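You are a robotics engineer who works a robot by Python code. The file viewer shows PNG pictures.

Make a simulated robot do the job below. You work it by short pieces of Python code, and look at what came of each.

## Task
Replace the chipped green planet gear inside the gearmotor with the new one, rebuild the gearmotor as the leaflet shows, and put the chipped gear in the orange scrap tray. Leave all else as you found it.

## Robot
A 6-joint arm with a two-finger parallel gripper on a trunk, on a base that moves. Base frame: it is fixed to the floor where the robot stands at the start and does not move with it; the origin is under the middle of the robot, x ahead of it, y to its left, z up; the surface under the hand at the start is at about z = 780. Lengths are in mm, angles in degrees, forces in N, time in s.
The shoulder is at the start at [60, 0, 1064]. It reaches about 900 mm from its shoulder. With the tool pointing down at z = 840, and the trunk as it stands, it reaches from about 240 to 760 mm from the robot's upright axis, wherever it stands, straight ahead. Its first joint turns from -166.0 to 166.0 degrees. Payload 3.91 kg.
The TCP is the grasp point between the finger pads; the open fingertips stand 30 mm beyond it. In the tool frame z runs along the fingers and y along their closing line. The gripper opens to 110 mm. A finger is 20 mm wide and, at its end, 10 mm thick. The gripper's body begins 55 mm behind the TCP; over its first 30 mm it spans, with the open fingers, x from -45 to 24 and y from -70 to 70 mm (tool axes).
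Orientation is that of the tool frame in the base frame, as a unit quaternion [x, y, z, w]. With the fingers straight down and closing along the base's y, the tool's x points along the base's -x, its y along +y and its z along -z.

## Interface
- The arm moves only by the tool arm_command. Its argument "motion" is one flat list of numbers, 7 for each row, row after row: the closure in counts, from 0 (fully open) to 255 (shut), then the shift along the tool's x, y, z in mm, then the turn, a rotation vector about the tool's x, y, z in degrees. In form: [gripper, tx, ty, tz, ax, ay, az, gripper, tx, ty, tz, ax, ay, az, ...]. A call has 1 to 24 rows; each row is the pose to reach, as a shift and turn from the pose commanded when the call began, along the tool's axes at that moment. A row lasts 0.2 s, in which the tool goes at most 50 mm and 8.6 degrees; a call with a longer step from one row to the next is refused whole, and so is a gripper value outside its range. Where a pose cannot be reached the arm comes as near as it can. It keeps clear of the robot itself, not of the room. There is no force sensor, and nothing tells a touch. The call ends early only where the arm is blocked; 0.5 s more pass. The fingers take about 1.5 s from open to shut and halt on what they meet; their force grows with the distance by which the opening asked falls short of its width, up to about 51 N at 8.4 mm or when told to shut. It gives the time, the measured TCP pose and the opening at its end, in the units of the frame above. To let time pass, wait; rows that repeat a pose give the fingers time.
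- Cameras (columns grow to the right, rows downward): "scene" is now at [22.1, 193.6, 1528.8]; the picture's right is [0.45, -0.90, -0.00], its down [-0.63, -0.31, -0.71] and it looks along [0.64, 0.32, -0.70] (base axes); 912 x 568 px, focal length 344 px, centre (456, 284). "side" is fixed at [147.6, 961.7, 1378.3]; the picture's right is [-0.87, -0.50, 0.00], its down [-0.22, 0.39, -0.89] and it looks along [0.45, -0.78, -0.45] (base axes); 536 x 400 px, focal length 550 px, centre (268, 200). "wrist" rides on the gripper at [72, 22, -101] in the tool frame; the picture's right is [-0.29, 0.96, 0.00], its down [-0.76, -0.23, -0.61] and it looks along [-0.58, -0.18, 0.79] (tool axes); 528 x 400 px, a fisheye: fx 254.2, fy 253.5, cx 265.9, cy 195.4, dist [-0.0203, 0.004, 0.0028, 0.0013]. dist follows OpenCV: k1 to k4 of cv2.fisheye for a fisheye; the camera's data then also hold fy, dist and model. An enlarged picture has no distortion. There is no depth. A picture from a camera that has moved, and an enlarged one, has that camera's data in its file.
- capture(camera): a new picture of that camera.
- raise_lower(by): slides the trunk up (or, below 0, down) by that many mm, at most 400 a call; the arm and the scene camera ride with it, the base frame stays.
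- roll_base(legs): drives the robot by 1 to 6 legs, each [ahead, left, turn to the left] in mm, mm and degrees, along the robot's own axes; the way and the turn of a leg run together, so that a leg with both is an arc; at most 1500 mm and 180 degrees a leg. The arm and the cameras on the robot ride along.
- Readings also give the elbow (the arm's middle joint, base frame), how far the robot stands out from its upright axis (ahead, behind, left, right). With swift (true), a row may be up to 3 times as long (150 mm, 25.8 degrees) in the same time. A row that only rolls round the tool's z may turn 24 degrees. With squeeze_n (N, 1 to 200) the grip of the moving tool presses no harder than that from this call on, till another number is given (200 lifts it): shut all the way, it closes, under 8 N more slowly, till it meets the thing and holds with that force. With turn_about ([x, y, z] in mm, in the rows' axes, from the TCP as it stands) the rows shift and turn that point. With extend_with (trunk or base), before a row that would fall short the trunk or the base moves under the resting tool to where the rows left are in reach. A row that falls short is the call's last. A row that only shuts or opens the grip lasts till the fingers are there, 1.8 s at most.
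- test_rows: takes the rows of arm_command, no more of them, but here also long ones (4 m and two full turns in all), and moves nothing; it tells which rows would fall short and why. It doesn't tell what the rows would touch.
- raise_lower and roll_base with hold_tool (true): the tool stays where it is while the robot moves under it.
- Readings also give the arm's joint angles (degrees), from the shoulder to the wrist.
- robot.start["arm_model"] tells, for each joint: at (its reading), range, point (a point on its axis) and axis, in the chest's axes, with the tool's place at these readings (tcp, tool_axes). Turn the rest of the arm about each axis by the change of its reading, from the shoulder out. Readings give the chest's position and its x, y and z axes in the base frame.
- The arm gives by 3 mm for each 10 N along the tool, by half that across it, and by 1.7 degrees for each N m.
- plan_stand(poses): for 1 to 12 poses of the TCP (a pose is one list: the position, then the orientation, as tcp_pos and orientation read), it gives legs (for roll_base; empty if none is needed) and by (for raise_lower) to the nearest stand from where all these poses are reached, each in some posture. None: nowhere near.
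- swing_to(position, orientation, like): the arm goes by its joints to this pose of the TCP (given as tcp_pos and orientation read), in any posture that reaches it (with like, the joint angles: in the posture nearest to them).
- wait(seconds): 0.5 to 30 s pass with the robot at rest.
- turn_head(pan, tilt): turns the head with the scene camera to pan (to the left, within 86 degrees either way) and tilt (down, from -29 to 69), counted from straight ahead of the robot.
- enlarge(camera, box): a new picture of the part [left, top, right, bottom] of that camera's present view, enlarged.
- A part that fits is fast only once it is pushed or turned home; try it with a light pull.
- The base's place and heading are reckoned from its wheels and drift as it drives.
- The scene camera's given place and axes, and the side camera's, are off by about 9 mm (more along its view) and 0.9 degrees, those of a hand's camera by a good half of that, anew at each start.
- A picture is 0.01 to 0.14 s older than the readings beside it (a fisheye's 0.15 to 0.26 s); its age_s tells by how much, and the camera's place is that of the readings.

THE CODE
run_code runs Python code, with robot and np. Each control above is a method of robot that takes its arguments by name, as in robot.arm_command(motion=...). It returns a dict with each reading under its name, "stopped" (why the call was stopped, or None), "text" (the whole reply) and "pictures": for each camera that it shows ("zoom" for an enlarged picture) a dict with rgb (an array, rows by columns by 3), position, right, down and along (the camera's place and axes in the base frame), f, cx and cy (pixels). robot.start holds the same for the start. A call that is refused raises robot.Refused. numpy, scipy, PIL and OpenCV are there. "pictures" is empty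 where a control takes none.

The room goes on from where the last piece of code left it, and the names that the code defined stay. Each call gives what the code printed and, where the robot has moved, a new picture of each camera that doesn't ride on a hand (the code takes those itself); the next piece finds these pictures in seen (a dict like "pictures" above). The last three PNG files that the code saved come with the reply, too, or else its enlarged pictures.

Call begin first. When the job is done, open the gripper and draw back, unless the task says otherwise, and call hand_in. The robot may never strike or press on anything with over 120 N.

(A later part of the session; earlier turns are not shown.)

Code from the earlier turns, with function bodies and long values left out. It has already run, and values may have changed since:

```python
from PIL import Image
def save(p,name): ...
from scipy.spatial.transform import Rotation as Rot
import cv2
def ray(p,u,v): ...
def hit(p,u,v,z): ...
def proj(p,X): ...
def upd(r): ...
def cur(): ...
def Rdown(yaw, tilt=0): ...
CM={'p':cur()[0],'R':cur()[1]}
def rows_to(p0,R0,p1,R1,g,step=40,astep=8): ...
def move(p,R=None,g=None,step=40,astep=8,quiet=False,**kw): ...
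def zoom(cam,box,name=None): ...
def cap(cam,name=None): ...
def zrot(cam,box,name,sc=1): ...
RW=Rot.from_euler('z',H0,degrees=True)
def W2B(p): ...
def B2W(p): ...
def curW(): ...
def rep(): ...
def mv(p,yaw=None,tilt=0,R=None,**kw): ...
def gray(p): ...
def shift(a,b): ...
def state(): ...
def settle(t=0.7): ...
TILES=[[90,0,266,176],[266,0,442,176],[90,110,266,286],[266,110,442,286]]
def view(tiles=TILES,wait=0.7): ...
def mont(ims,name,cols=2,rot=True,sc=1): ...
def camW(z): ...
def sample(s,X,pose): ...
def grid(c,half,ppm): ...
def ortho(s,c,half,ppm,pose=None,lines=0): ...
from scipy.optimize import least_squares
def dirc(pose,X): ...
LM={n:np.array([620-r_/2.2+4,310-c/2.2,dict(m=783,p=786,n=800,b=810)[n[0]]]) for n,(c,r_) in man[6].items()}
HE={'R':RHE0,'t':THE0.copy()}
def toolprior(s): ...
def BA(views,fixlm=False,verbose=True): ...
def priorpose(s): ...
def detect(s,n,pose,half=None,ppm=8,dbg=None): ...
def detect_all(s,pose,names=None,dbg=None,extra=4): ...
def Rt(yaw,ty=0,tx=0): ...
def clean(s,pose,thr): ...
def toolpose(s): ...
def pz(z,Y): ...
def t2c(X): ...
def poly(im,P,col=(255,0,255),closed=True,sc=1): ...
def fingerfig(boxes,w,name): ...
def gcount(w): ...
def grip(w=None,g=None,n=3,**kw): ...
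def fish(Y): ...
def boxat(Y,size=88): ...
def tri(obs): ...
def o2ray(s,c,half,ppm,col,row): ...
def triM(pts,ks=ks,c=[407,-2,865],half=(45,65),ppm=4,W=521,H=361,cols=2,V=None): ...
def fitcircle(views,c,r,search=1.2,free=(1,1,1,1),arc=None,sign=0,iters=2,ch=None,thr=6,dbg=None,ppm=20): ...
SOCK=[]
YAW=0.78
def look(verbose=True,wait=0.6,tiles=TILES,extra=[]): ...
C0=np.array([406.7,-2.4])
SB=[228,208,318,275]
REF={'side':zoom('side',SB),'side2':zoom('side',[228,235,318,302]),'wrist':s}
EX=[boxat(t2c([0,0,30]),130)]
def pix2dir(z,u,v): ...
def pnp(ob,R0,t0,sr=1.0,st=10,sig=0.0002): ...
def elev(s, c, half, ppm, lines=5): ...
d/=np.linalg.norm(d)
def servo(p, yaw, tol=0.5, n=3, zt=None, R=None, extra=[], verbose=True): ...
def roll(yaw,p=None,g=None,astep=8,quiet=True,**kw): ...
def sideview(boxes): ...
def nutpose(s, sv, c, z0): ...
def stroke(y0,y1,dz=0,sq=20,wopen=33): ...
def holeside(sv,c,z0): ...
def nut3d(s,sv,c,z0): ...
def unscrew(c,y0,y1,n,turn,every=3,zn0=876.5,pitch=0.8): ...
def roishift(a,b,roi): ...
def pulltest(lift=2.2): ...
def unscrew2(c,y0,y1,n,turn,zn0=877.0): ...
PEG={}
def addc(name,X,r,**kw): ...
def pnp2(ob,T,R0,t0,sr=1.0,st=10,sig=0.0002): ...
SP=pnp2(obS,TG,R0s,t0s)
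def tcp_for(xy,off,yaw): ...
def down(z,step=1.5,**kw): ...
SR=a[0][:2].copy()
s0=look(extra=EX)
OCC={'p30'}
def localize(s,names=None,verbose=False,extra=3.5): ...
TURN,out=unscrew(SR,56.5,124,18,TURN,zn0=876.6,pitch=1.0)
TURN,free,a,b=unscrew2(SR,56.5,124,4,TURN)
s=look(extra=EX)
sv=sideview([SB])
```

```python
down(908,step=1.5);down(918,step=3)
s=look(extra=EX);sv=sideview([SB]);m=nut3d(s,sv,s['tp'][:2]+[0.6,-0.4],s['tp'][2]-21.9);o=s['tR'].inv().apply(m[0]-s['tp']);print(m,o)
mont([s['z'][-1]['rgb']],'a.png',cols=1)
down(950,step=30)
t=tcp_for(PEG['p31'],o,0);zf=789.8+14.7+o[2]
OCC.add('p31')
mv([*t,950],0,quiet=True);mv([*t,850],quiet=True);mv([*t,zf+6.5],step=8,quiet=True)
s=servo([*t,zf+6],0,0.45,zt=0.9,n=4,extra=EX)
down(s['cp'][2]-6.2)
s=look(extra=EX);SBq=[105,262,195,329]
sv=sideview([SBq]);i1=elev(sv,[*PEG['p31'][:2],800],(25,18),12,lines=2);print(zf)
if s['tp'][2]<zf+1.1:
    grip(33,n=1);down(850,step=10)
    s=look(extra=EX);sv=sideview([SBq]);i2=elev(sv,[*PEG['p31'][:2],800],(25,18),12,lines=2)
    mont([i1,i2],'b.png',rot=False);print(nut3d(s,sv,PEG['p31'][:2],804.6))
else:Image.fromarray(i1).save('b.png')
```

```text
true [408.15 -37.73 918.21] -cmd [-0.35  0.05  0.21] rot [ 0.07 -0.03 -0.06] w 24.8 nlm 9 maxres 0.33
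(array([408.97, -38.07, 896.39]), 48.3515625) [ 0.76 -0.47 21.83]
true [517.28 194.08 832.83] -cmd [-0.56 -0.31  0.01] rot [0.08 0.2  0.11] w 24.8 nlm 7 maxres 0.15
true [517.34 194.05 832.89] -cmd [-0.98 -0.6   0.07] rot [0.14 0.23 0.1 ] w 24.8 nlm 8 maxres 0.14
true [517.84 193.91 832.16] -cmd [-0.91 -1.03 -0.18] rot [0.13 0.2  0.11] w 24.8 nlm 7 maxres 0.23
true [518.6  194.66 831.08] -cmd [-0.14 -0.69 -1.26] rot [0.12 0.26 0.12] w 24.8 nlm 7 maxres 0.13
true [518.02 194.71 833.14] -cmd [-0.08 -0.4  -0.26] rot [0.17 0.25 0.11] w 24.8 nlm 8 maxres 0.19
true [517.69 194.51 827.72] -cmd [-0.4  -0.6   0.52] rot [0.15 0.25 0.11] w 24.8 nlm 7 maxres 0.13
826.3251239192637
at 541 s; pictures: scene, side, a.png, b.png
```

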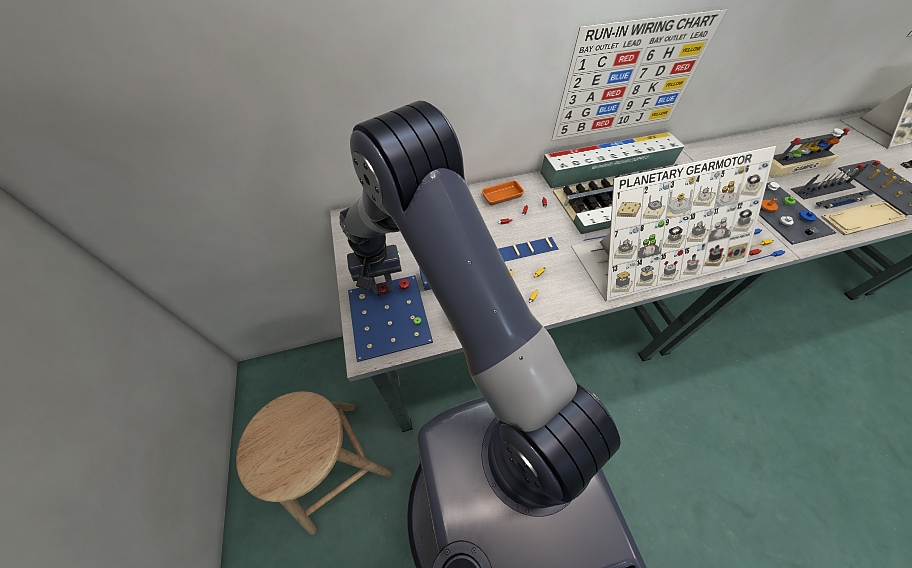

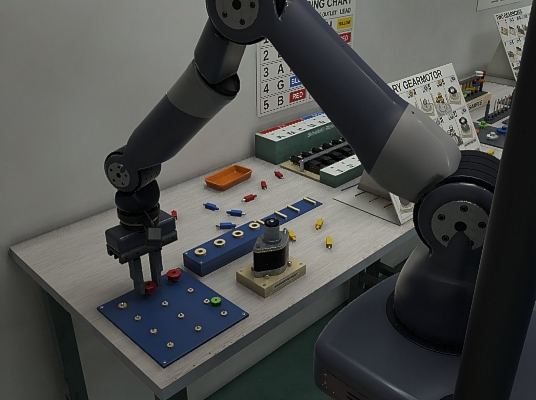

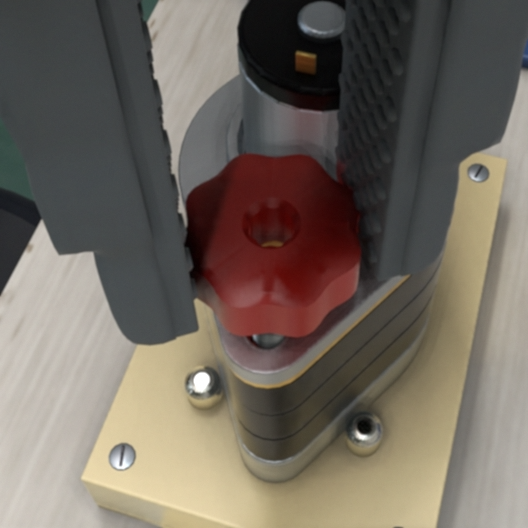

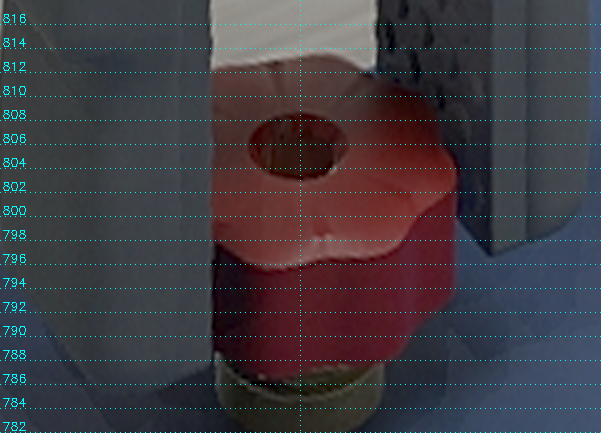

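```python
down(s['cp'][2]-1.7)
s=look(extra=EX)
if s['tp'][2]<zf+1.0:
    grip(33,n=1);down(850,step=10)
    s=look(extra=EX);sv=sideview([SBq]);i2=elev(sv,[*PEG['p31'][:2],800],(25,18),12,lines=2)
    Image.fromarray(i2).save('b.png');print(nut3d(s,sv,PEG['p31'][:2],804.6))
    down(950,step=40)
    def topview(c,z,h=80,yaw=0,size=110,wopen=None):
        # camera straight above c, TCP h above z
        o=Rdown(yaw).apply(HE['t']);mv([c[0]-o[0],c[1]-o[1],z+h],yaw,quiet=True,g=None if wopen is None else gcount(wopen))
        settle(0.3);s=state();pose=(s['cR']*HE['R'],s['cp']+s['cR'].apply(HE['t']))
        ex=[boxat(dirc(pose,[c[0],c[1],z]),size)]
        return look(extra=ex,wait=0.4)
    sT=topview(C0,865,h=75,size=150)
    Image.fromarray(ortho(sT,[*C0,862],(32,56),10,lines=10)).save('a.png')
```

```text
true [518.24 194.97 826.53] -cmd [ 0.14 -0.15  1.03] rot [0.14 0.16 0.12] w 24.8 nlm 7 maxres 0.16
true [517.6  194.67 850.18] -cmd [-0.5  -0.45  0.18] rot [0.08 0.23 0.12] w 33.0 nlm 8 maxres 0.12
(array([517.07, 194.52, 804.69]), 41.1953125)
Traceback (most recent call last):
  File "code51", line 15, in <module>
    sT=topview(C0,865,h=75,size=150)
  File "code51", line 12, in topview
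    settle(0.3);s=state();pose=(s['cR']*HE['R'],s['cp']+s['cR'].apply(HE['t']))
    ~~~~~~^^^^^
  File "code14", line 6, in settle
    def settle(t=0.7):upd(robot.wait(seconds=t))
                          ~~~~~~~~~~^^^^^^^^^^^
Refused: 0.3 is not a number from 0.5 to 30
at 548 s; pictures: scene, side, b.png
```

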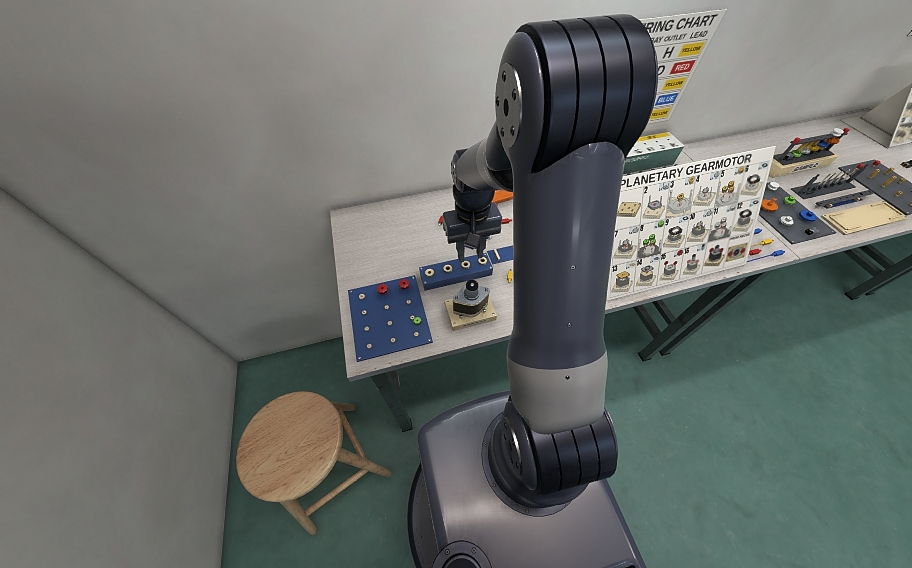

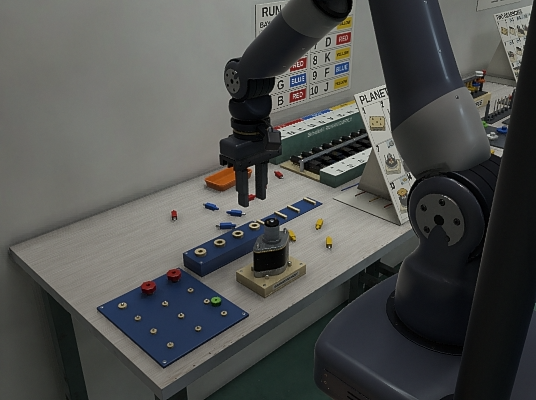

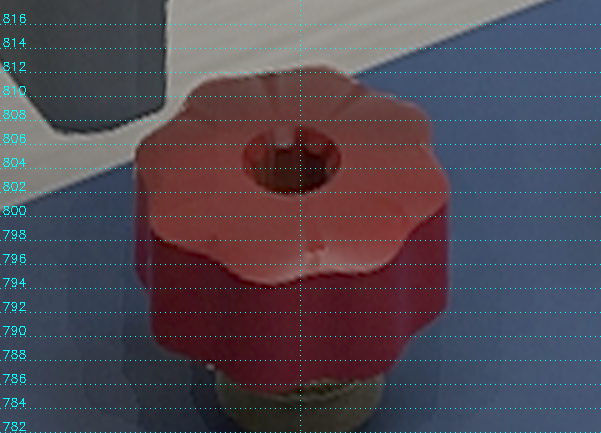

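```python
def exbox(X,size=100):
    s=state();pose=(s['cR']*HE['R'],s['cp']+s['cR'].apply(HE['t']));return boxat(dirc(pose,X),size)
def topview(c,z,h=80,yaw=0,size=110,wopen=None):
    o=Rdown(yaw).apply(HE['t']);mv([c[0]-o[0],c[1]-o[1],z+h],yaw,quiet=True,g=None if wopen is None else gcount(wopen))
    return look(extra=[exbox([c[0],c[1],z],size)])
sT=topview(C0,865,h=75,size=150)
Image.fromarray(ortho(sT,[*C0,862],(32,56),10,lines=10)).save('a.png')
print(fitcircle([sT],(*C0,901.74),3.6,search=1.2,sign=-1,thr=30,free=(1,1,0,1)))
```

```text
true [474.6  -18.16 939.25] -cmd [ 0.2   0.09 -0.75] rot [0.17 0.26 0.17] w 33.0 nlm 10 maxres 0.23
(array([406.04,  -3.14, 901.74,   3.28]), 0.020706230488676924, 90)
at 548 s; pictures: scene, side, a.png
```

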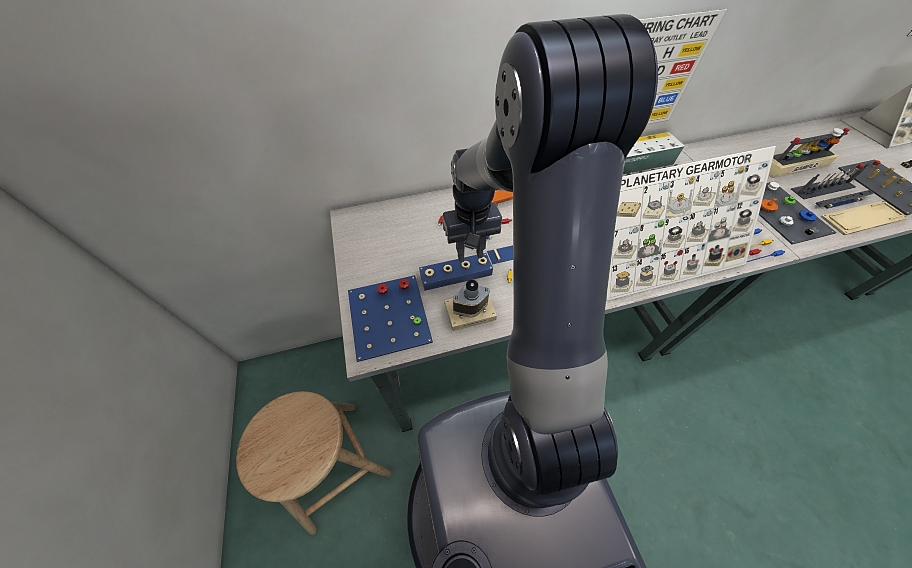

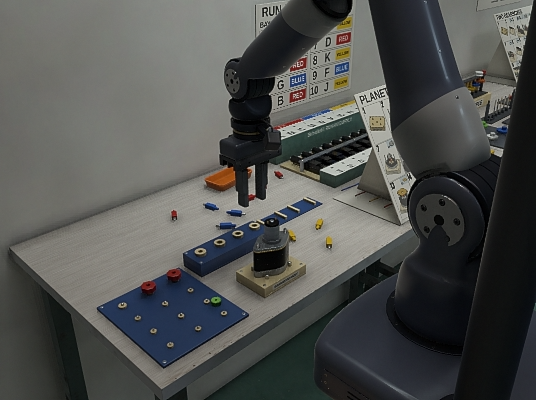

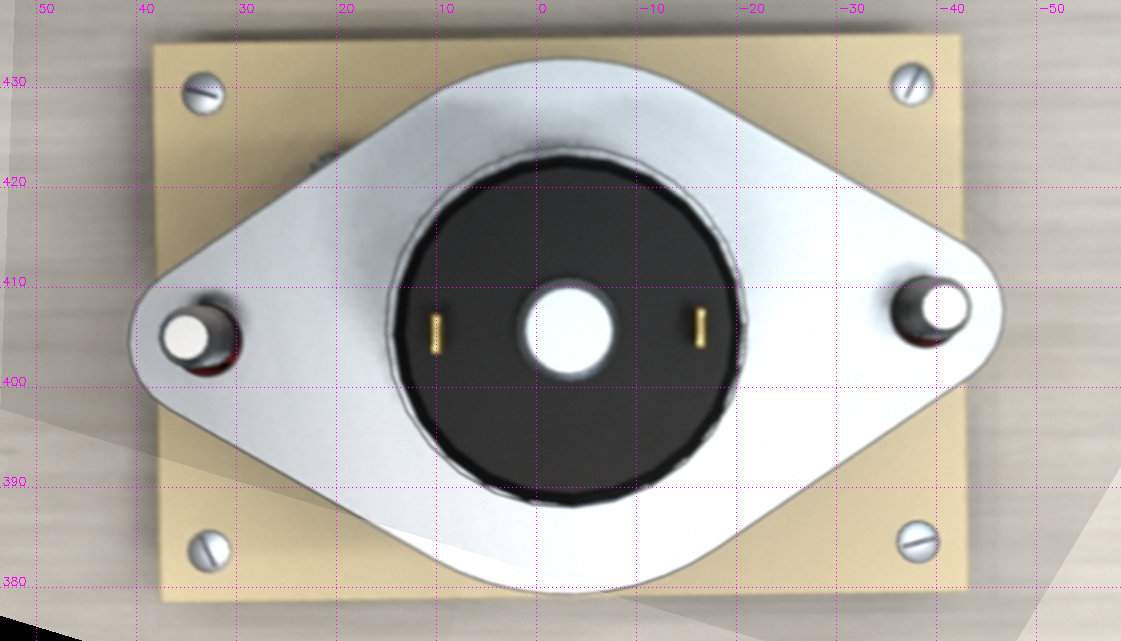

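```python
C1=np.array([406.05,-3.1]);Y1=2.3
grip(38,n=1);mv([*C1,940],Y1,quiet=True);mv([*C1,911],step=8,quiet=True)
s=servo([*C1,911],Y1,0.5,zt=1,n=3)
print(grip(g=255,n=1,squeeze_n=25))
sCov=look(extra=EX)
down(916,step=1)
s=look(extra=EX)
mont([sCov['z'][-1]['rgb'],s['z'][-1]['rgb']],'a.png')
mont([REF['side']['rgb'],zoom('side',SB)['rgb']],'b.png',rot=False)
```

```text
true [407.14  -2.95 909.95] -cmd [ 1.09  0.15 -1.05] rot [ 0.09  0.28 -0.25] w 37.8 nlm 10 maxres 0.43
true [406.41  -3.31 910.67] -cmd [ 1.29 -0.21 -1.23] rot [ 0.11  0.27 -0.25] w 37.8 nlm 10 maxres 0.42
27.2
true [405.58  -2.81 910.73] -cmd [ 0.46  0.29 -1.17] rot [ 0.18 -0.03  0.12] w 27.2 nlm 10 maxres 0.39
true [405.27  -3.75 915.03] -cmd [ 0.14 -0.65 -0.97] rot [0.38 0.01 0.09] w 27.2 nlm 11 maxres 0.42
at 556 s; pictures: scene, side, a.png, b.png
```

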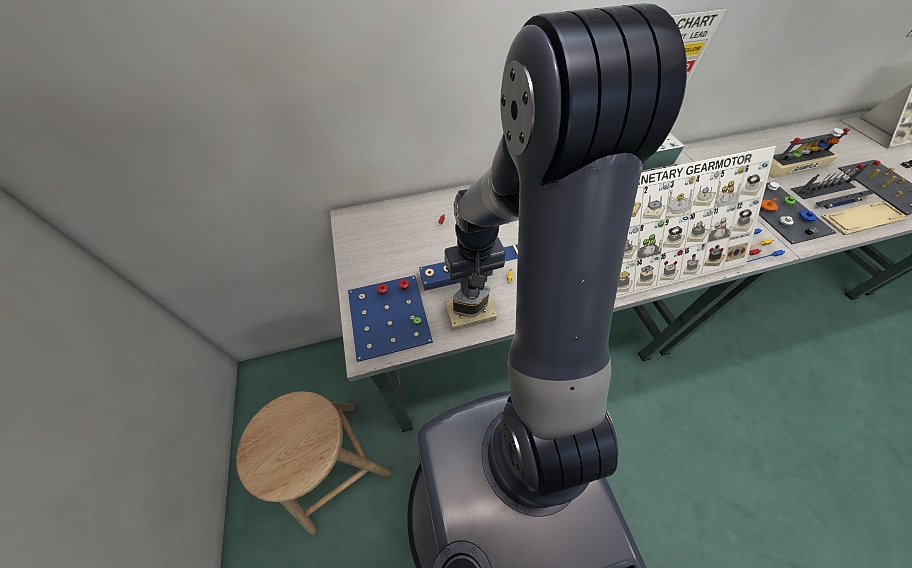

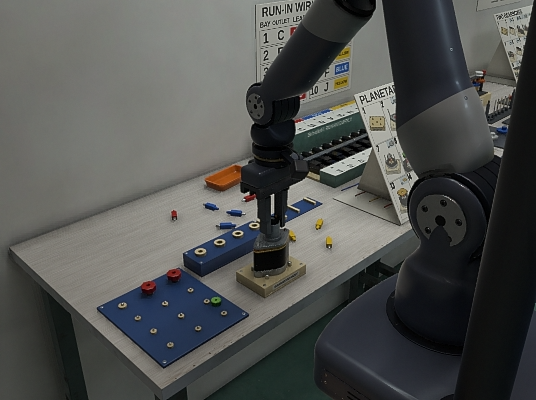

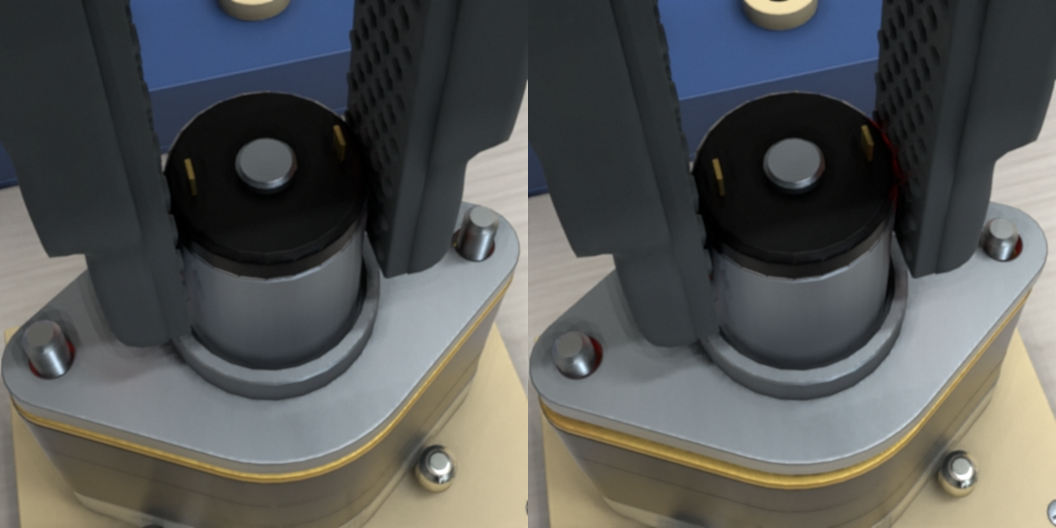

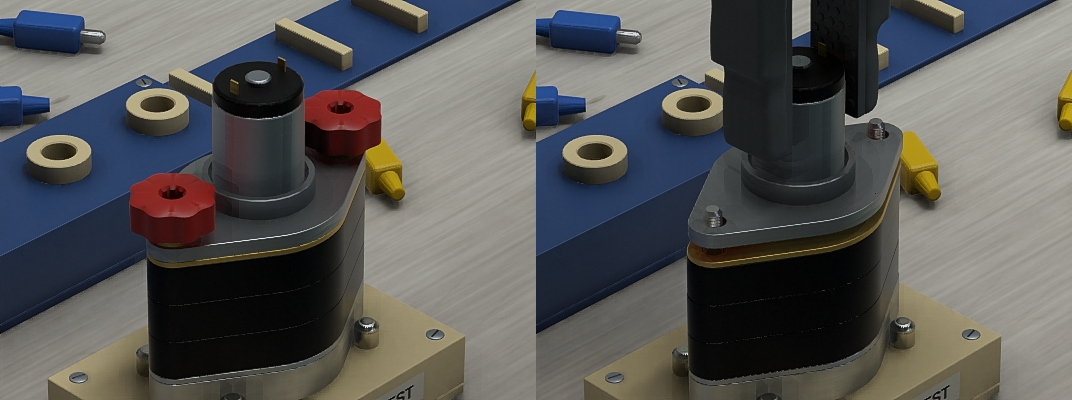

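```python
down(930,step=1.5);s=look(extra=EX);i0=zoom('side',SB)['rgb']
down(955,step=5);s=look(extra=EX)
sv=sideview([[228,185,318,252]])
mont([i0,sv['z'][0]['rgb']],'b.png',rot=False)
mont([s['z'][-1]['rgb']],'a.png',cols=1)
def inhand(s,c,r,**kw):
    # circle fit in the tool frame; c=(x,y,z) tool coordinates
    F=Rot.from_euler('x',180,degrees=True)
    t={'z':s['z'],'pose':(F*HE['R'],F.apply(HE['t']))}
    a=fitcircle([t],(c[0],-c[1],-c[2]),r,**kw);x=a[0];return np.array([x[0],-x[1],-x[2],x[3]]),a[1],a[2]
print(inhand(s,(-0.5,0.3,9.0),3.45,search=1.2,sign=-1,thr=25,free=(1,1,0,1)))
print(inhand(s,(-0.5,0.3,42.5),17.05,search=1.2,thr=15,free=(1,1,0,0),arc=np.arange(-60,61,3.)))
for sg in (1,-1):print(inhand(s,(-0.5,0.3+36*sg,48.9),3.5,search=1.2,thr=25,free=(1,1,0,1)))
```

```text
true [404.99  -3.38 929.44] -cmd [-0.13 -0.28 -0.56] rot [ 0.3  -0.05  0.1 ] w 27.2 nlm 12 maxres 0.32
true [404.07  -3.17 953.82] -cmd [-1.05 -0.07 -1.18] rot [ 0.31 -0.02  0.09] w 27.2 nlm 13 maxres 0.37
(array([-0.8, -0.3,  9. ,  4. ]), 0.027291636123591534, 90)
(array([-0.95, -0.71, 42.5 , 17.05]), 0.12106320488013722, 41)
(array([-1.34, 35.8 , 48.9 ,  3.5 ]), 0.04820632591618246, 87)
(array([ -1.12, -36.42,  48.9 ,   3.5 ]), 0.05429194616566746, 90)
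at 561 s; pictures: scene, side, b.png, a.png
```

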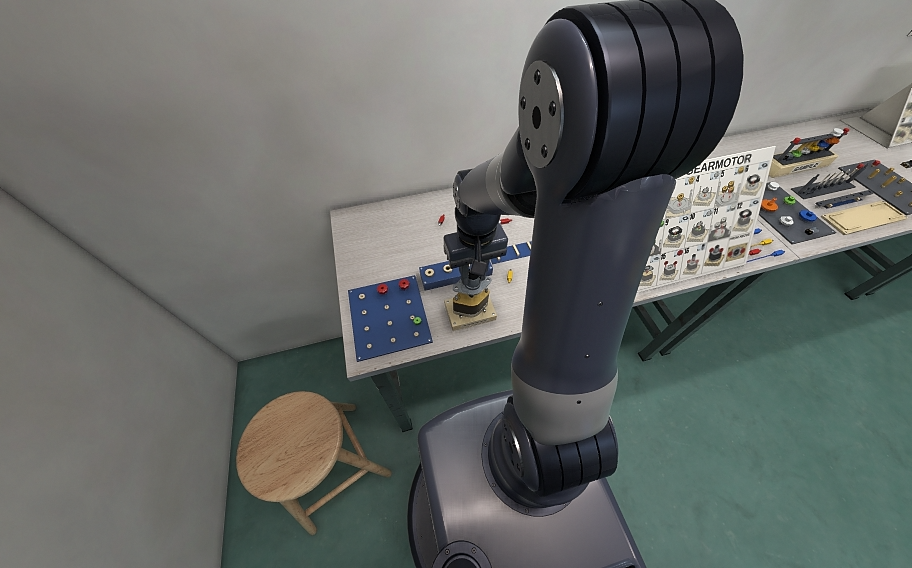

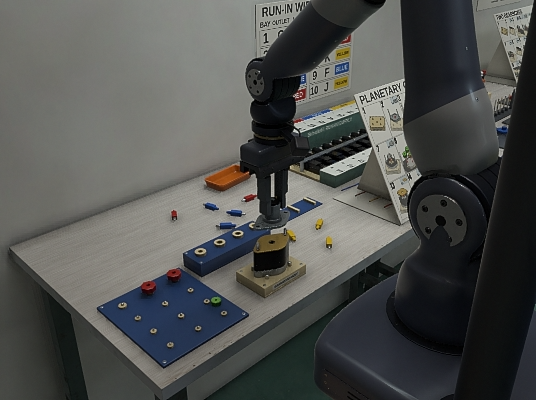

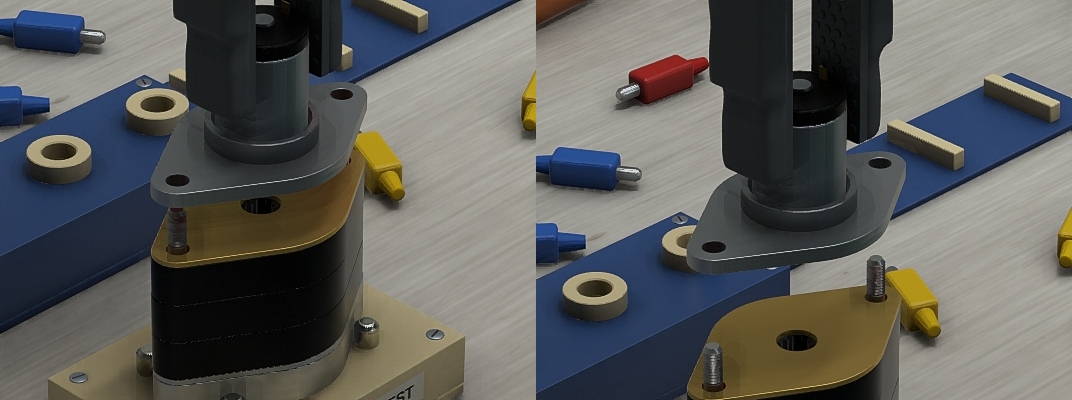

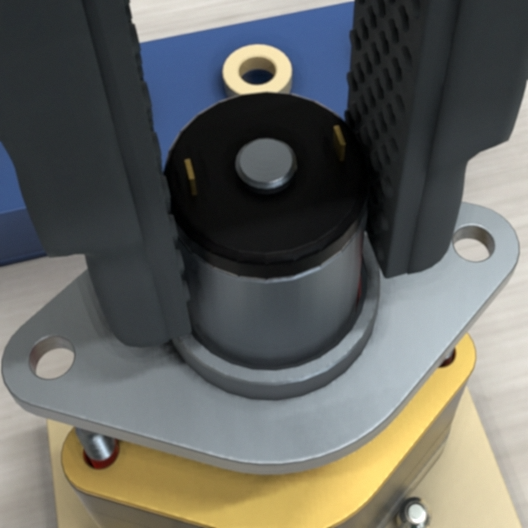

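```python
offC=(-1.2,-0.3)
down(975,step=20)
t=tcp_for(SOCK[3],offC,YAW)
mv([*t,975],YAW,quiet=True);mv([*t,900],step=25,quiet=True);mv([*t,888],step=6,quiet=True)
s=servo([*t,887],YAW,0.45,zt=1,n=4,extra=EX)
def sbox(X,w=90):
    Y=dirc(SP,X);u=268+550*Y[0]/Y[2];v=200+550*Y[1]/Y[2];h=w*400/536
    l=int(np.clip(u-w/2,0,536-w));t=int(np.clip(v-h/2,0,400-h));return [l,t,l+w,int(t+h)]
i0=zoom('side',sbox(SOCK[3]+[0,0,10]))['rgb']
down(s['cp'][2]-8,step=1.5);s=look(extra=EX)
if s['tp'][2]-s['cp'][2]<1:
    down(s['cp'][2]-(s['tp'][2]-870.0),step=1.5);s=look(extra=EX)
mont([i0,zoom('side',sbox(SOCK[3]+[0,0,10]))['rgb']],'b.png',rot=False)
mont([s['z'][-1]['rgb']],'a.png',cols=1)
```

```text
true [527.35 -69.7  886.85] -cmd [ 0.93  0.63 -1.15] rot [ 0.22  0.13 -0.01] w 27.2 nlm 2 maxres 0.05
true [525.8  -70.83 887.02] -cmd [ 0.17  0.04 -0.98] rot [0.18 0.14 0.  ] w 27.2 nlm 2 maxres 0.07
true [526.61 -70.68 886.72] -cmd [ 0.45 -0.24 -1.28] rot [ 0.23  0.14 -0.  ] w 27.2 nlm 2 maxres 0.04
true [526.27 -70.81 879.4 ] -cmd [ 0.12 -0.37 -0.6 ] rot [ 0.22  0.14 -0.01] w 27.2 nlm 1 maxres 0.00
true [525.82 -70.16 870.43] -cmd [-0.34  0.28 -0.17] rot [0.2  0.14 0.04] w 27.2 nlm 1 maxres 0.00
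at 573 s; pictures: scene, side, b.png, a.png
```

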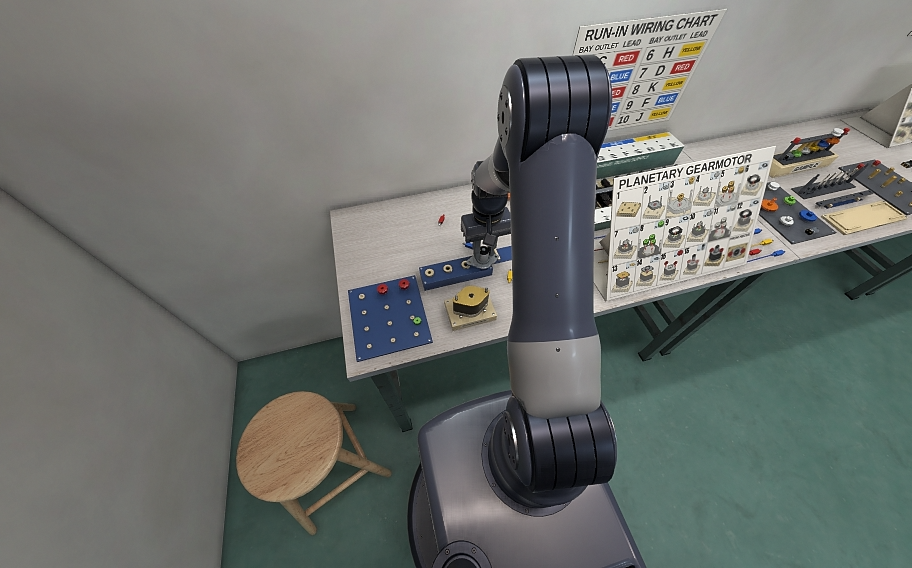

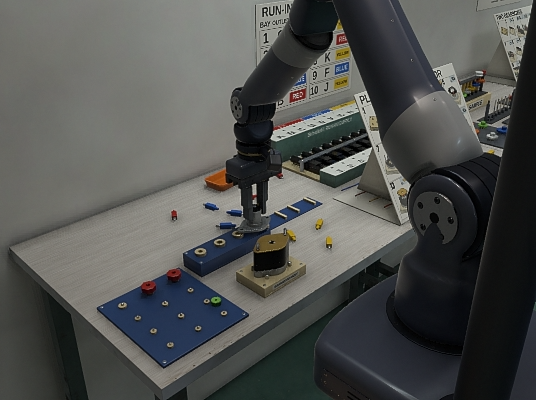

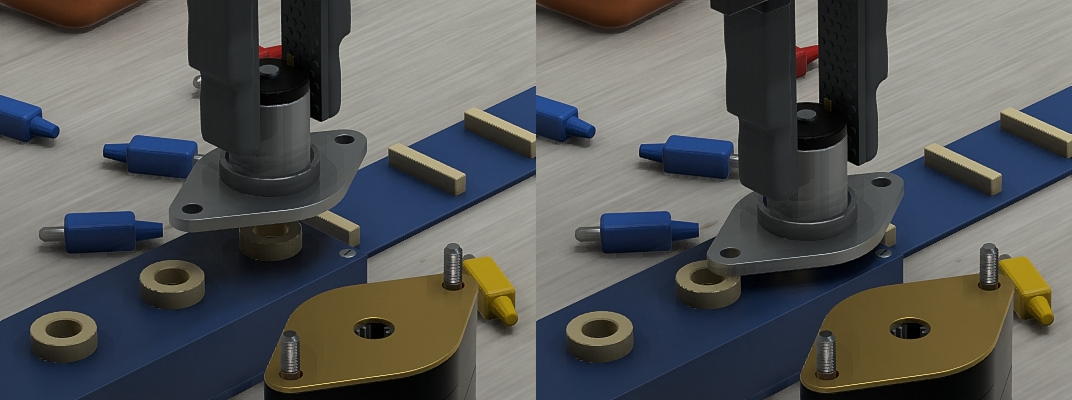

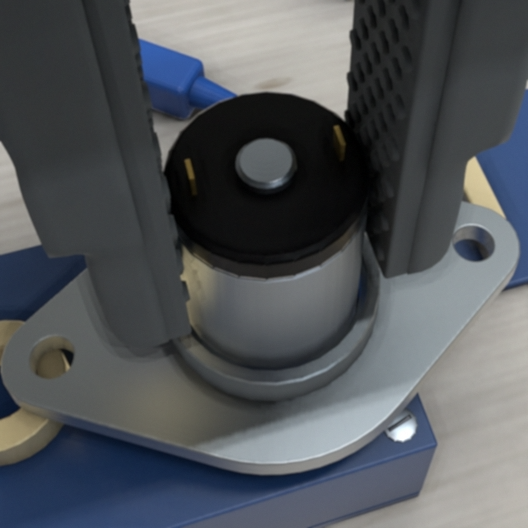

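```python
down(s['cp'][2]-0.9);sCovPark=look(extra=EX)
grip(38,n=1);s=look(extra=EX);mont([sCovPark['z'][-1]['rgb'],s['z'][-1]['rgb']],'c.png')
down(940,step=20)
sT=topview(C1,857,h=65,size=170,wopen=70)
Image.fromarray(ortho(sT,[*C1,857],(32,52),10,lines=10)).save('a.png')
sv=sideview([SB]);
Image.fromarray(elev(sv,[*(np.array([404.8,33.0])+7.5*d[:2]),855],(14,16),22,lines=2)).save('b.png')
```

```text
true [526.26 -70.46 869.95] -cmd [ 0.1  -0.02  0.25] rot [0.14 0.12 0.04] w 27.2 nlm 1 maxres 0.00
true [526.16 -70.05 868.86] -cmd [ 0.01  0.39 -0.84] rot [0.17 0.15 0.03] w 37.8 nlm 1 maxres 0.00
true [473.62 -20.3  922.16] -cmd [-0.14 -1.35  0.16] rot [ 0.1   0.22 -0.2 ] w 70.3 nlm 8 maxres 0.26
at 578 s; pictures: scene, side, c.png, a.png, b.png
```

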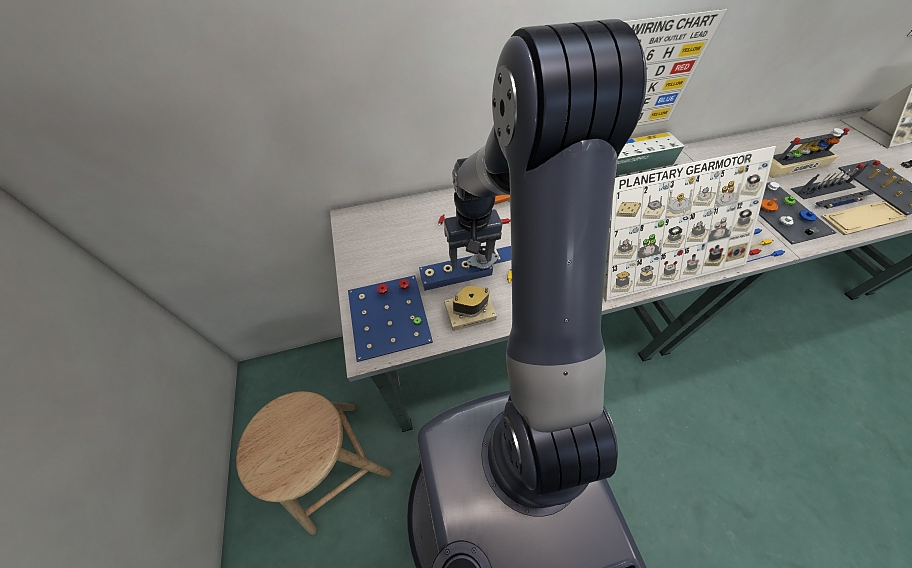

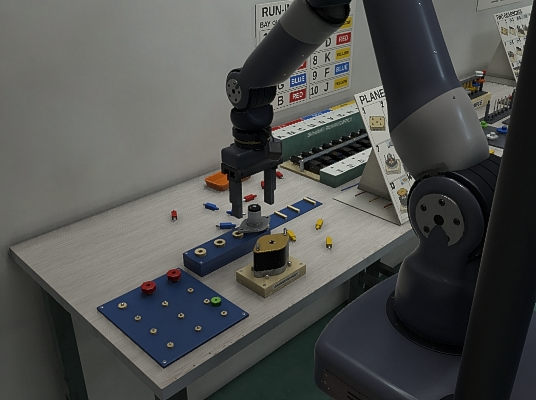

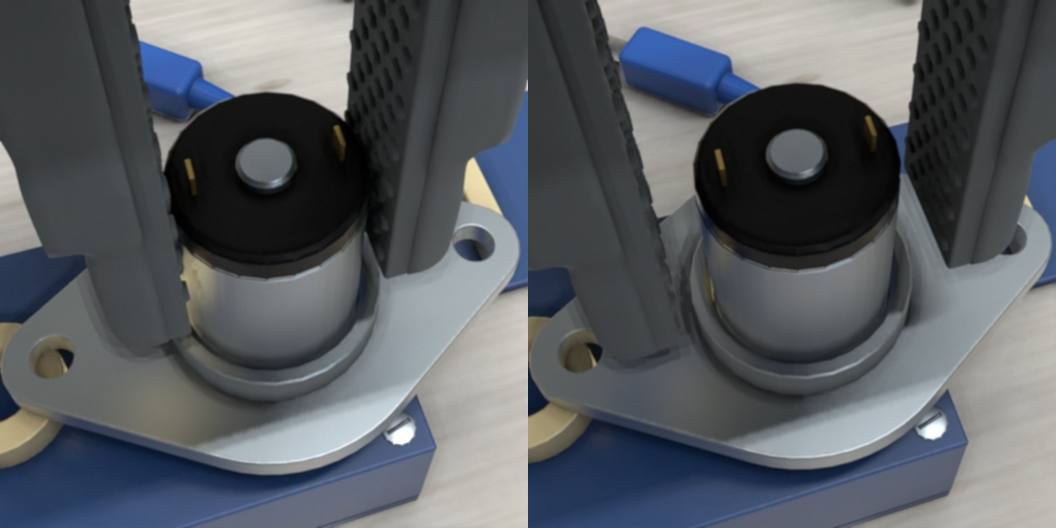

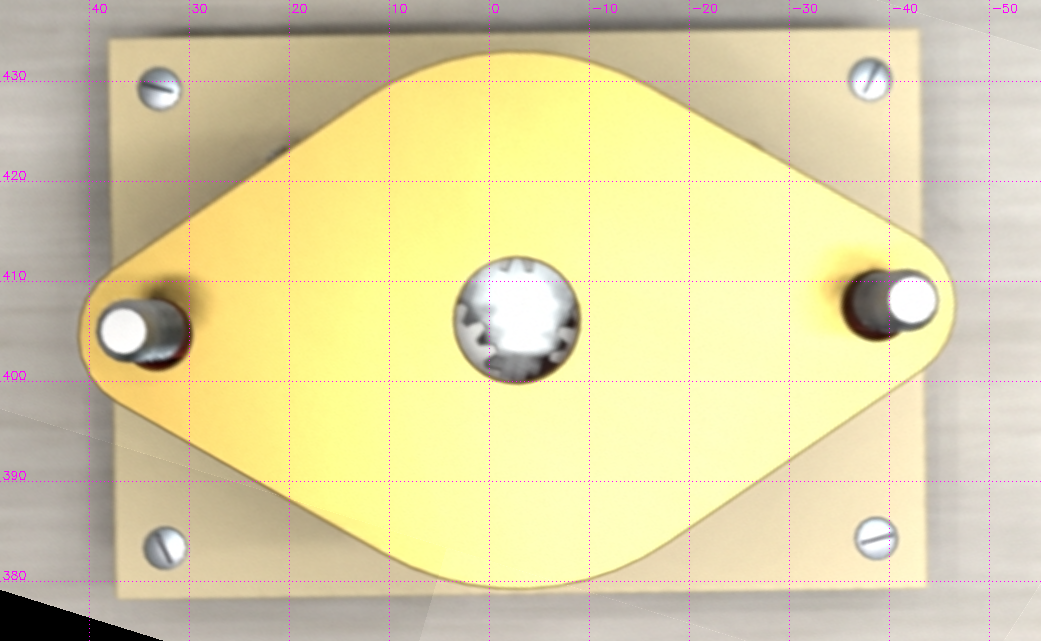

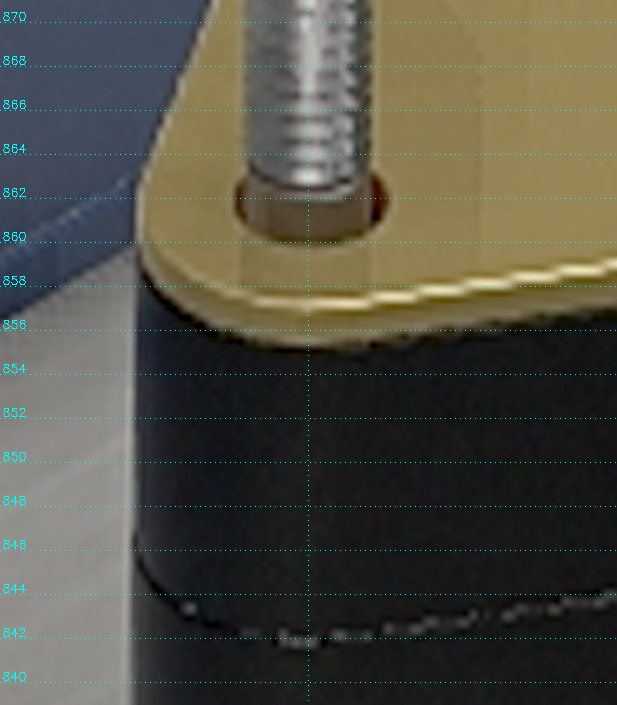

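```python
RCORR=Rot.from_rotvec([-0.12,-0.14,0],degrees=True)
def mv(p,yaw=None,tilt=0,R=None,**kw):
    if R is not None: Rb=RW*R
    else: Rb=None if yaw is None else RW*RCORR*Rdown(yaw,tilt)
    return move(W2B(p),Rb,**kw)
def ypr(R):
    x=R.apply([-1,0,0]);yaw=np.degrees(np.arctan2(x[1],x[0]));e=(R*Rdown(yaw).inv()).as_rotvec(degrees=True);return np.array([yaw,e[0],e[1]])
def look(verbose=True,wait=0.6,tiles=TILES,extra=[]):
    s=view(tiles=list(tiles),wait=wait)
    s['z']+= [zoom('wrist',b) for b in extra]
    localize(s,verbose=False);p,R=toolpose(s);s['tp']=p;s['tR']=R;s['ypr']=ypr(R)
    if verbose:
        res=[np.linalg.norm(dirc(s['pose'],LM[n])-o)*np.linalg.norm(LM[n]-s['pose'][1]) for n,o in s['obs'].items()]
        print('true',p,'-cmd',p-s['cp'],'yaw,tilt',s['ypr'],'w',s['w'],'nlm',len(res),'maxres %.2f'%max(res+[0]))
    return s
def studs(s,c=None,yaw=None,z=871.1):
    c=C1 if c is None else c;yaw=Y1 if yaw is None else yaw
    e=np.array([-np.sin(np.radians(yaw)),np.cos(np.radians(yaw))]);o=[]
    for sg in (1,-1):
        a=fitcircle([s],(*(c+36*sg*e),z),2.1,search=1.1,sign=-1,thr=30,free=(1,1,0,1),iters=3);o.append(a[0])
    o=np.array(o);dd=o[0,:2]-o[1,:2]
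    return o[:,:2].mean(0),np.degrees(np.arctan2(-dd[0],dd[1])),np.linalg.norm(dd),o[:,3]
st=studs(sT);print(st);C1,Y1=st[0],st[1]
sShimTop=sT
cs=np.array([406.1,-2.8])
grip(98,n=1);mv([*cs,920],Y1,quiet=True);mv([*cs,887],Y1,step=10,quiet=True)
s=servo([*cs,885.7],Y1,0.6,zt=0.25,n=6)
sv=sideview([SB]);save(sv['z'][0],'b.png')
mont([z['rgb'] for z in s['z'][2:4]][::-1],'a.png')
```

```text
(array([406.51,  -2.97]), np.float64(2.262167139033507), np.float64(71.89992231896557), array([2.03, 2.11]))
true [405.89  -2.62 887.28] -cmd [-0.21  0.18  0.28] yaw,tilt [ 2.   -0.06 -0.36] w 98.2 nlm 7 maxres 0.26
true [406.28  -3.28 885.9 ] -cmd [ 0.18 -0.48  0.24] yaw,tilt [ 1.99 -0.03 -0.31] w 98.2 nlm 7 maxres 0.30
at 583 s; pictures: scene, side, b.png, a.png
```

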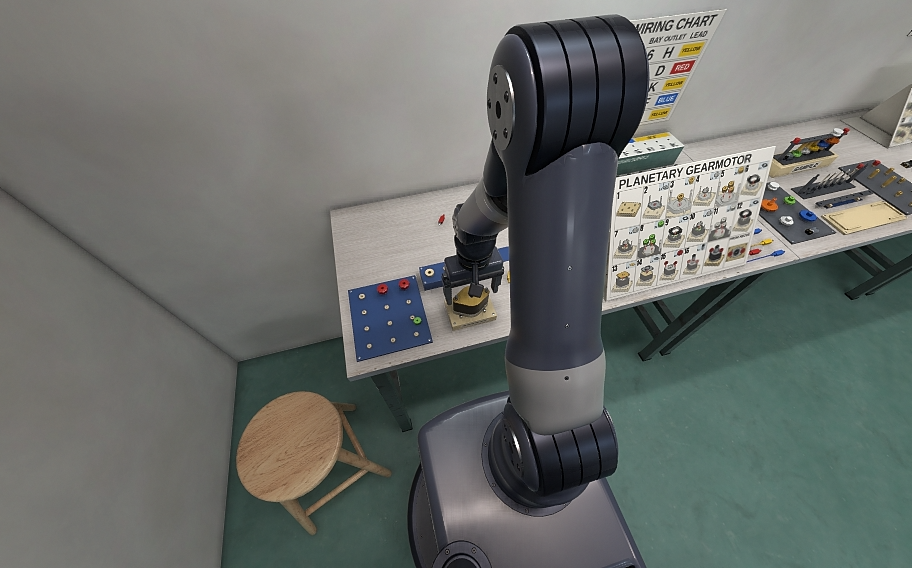

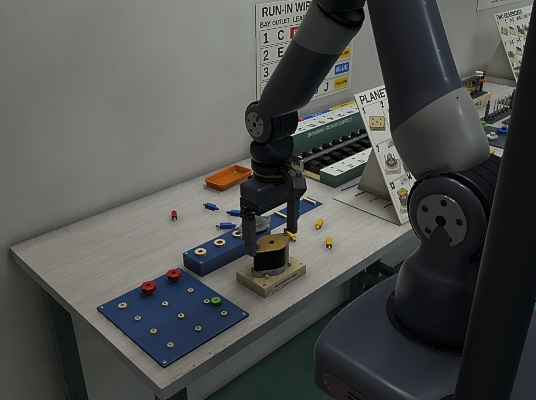

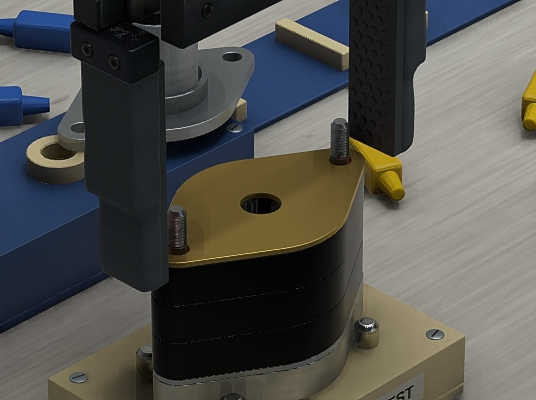

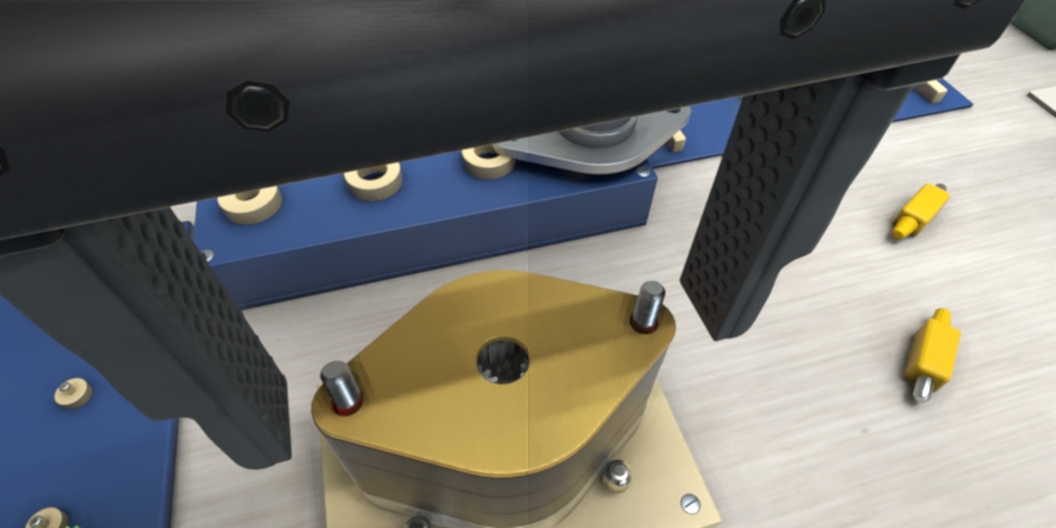

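```python
def wpoly(im,z,pose,X,sc=1,**kw):poly(im,pz(z,pose[0].inv().apply(np.array(X,float)-pose[1])),sc=sc,**kw)
z=sv['z'][0];sc=4
im=cv2.resize(np.clip(255*(z['rgb']/255.)**0.5,0,255).astype(np.uint8),None,fx=sc,fy=sc,interpolation=cv2.INTER_CUBIC)
w_=s['w']
for sg in (1,-1):
    P=np.array([[10,sg*w_/2,10],[10,sg*w_/2,30],[-10,sg*w_/2,30],[-10,sg*w_/2,10]])
    wpoly(im,z,SP,s['tp']+s['tR'].apply(P),sc=sc,closed=False)
def outline(c,yaw,z,R=26.7,r=7.5):
    a=np.radians(np.arange(0,360,3.));dx,dy=np.cos(a),np.sin(a)
    P=np.vstack([np.c_[R*dx,R*dy],np.c_[r*dx,36+r*dy],np.c_[r*dx,-36+r*dy]]).astype(np.float32);P=cv2.convexHull(P)[:,0]
    P=Rot.from_euler('z',yaw,degrees=True).apply(np.c_[P,np.zeros(len(P))]);return P+[c[0],c[1],z]
wpoly(im,z,SP,outline(cs,Y1,857.2),sc=sc,col=(0,255,255))
mont([im[90*sc:200*sc,310*sc:430*sc],im[200*sc:310*sc,100*sc:220*sc]],'a.png',rot=False)
```

```text
at 583 s; pictures: a.png
```

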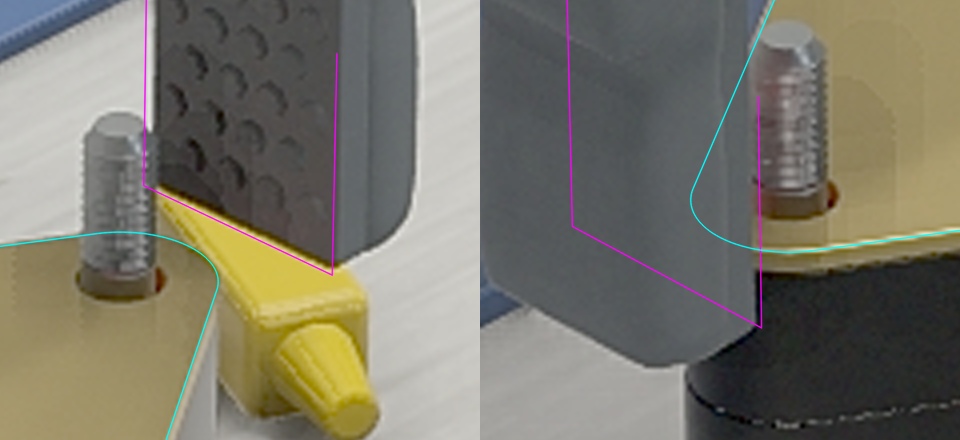

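```python
s=servo([*cs,885.2],Y1,0.6,zt=0.22,n=8)
if abs(s['tp'][2]-885.2)<0.3:
    print(grip(g=255,n=2,squeeze_n=12))
    sShim=look()
    down(sShim['cp'][2]+4,step=1)
    s=look()
    save(zoom('side',SB),'b.png')
    mont([z['rgb'] for z in s['z'][2:4]][::-1],'a.png')
```

```text
true [406.23  -3.27 885.92] -cmd [ 0.13 -0.47  0.26] yaw,tilt [ 2.   -0.03 -0.34] w 98.2 nlm 7 maxres 0.28
true [405.83  -2.69 885.41] -cmd [-0.27 -0.3   0.37] yaw,tilt [ 2.   -0.   -0.28] w 98.2 nlm 7 maxres 0.26
86.5
true [406.25  -2.15 885.94] -cmd [0.15 0.25 0.9 ] yaw,tilt [ 2.41 -0.06 -0.23] w 86.5 nlm 7 maxres 0.27
true [405.04  -3.08 888.97] -cmd [-1.06 -0.68 -0.08] yaw,tilt [ 2.4  -0.1  -0.18] w 86.5 nlm 7 maxres 0.31
at 588 s; pictures: scene, side, b.png, a.png
```

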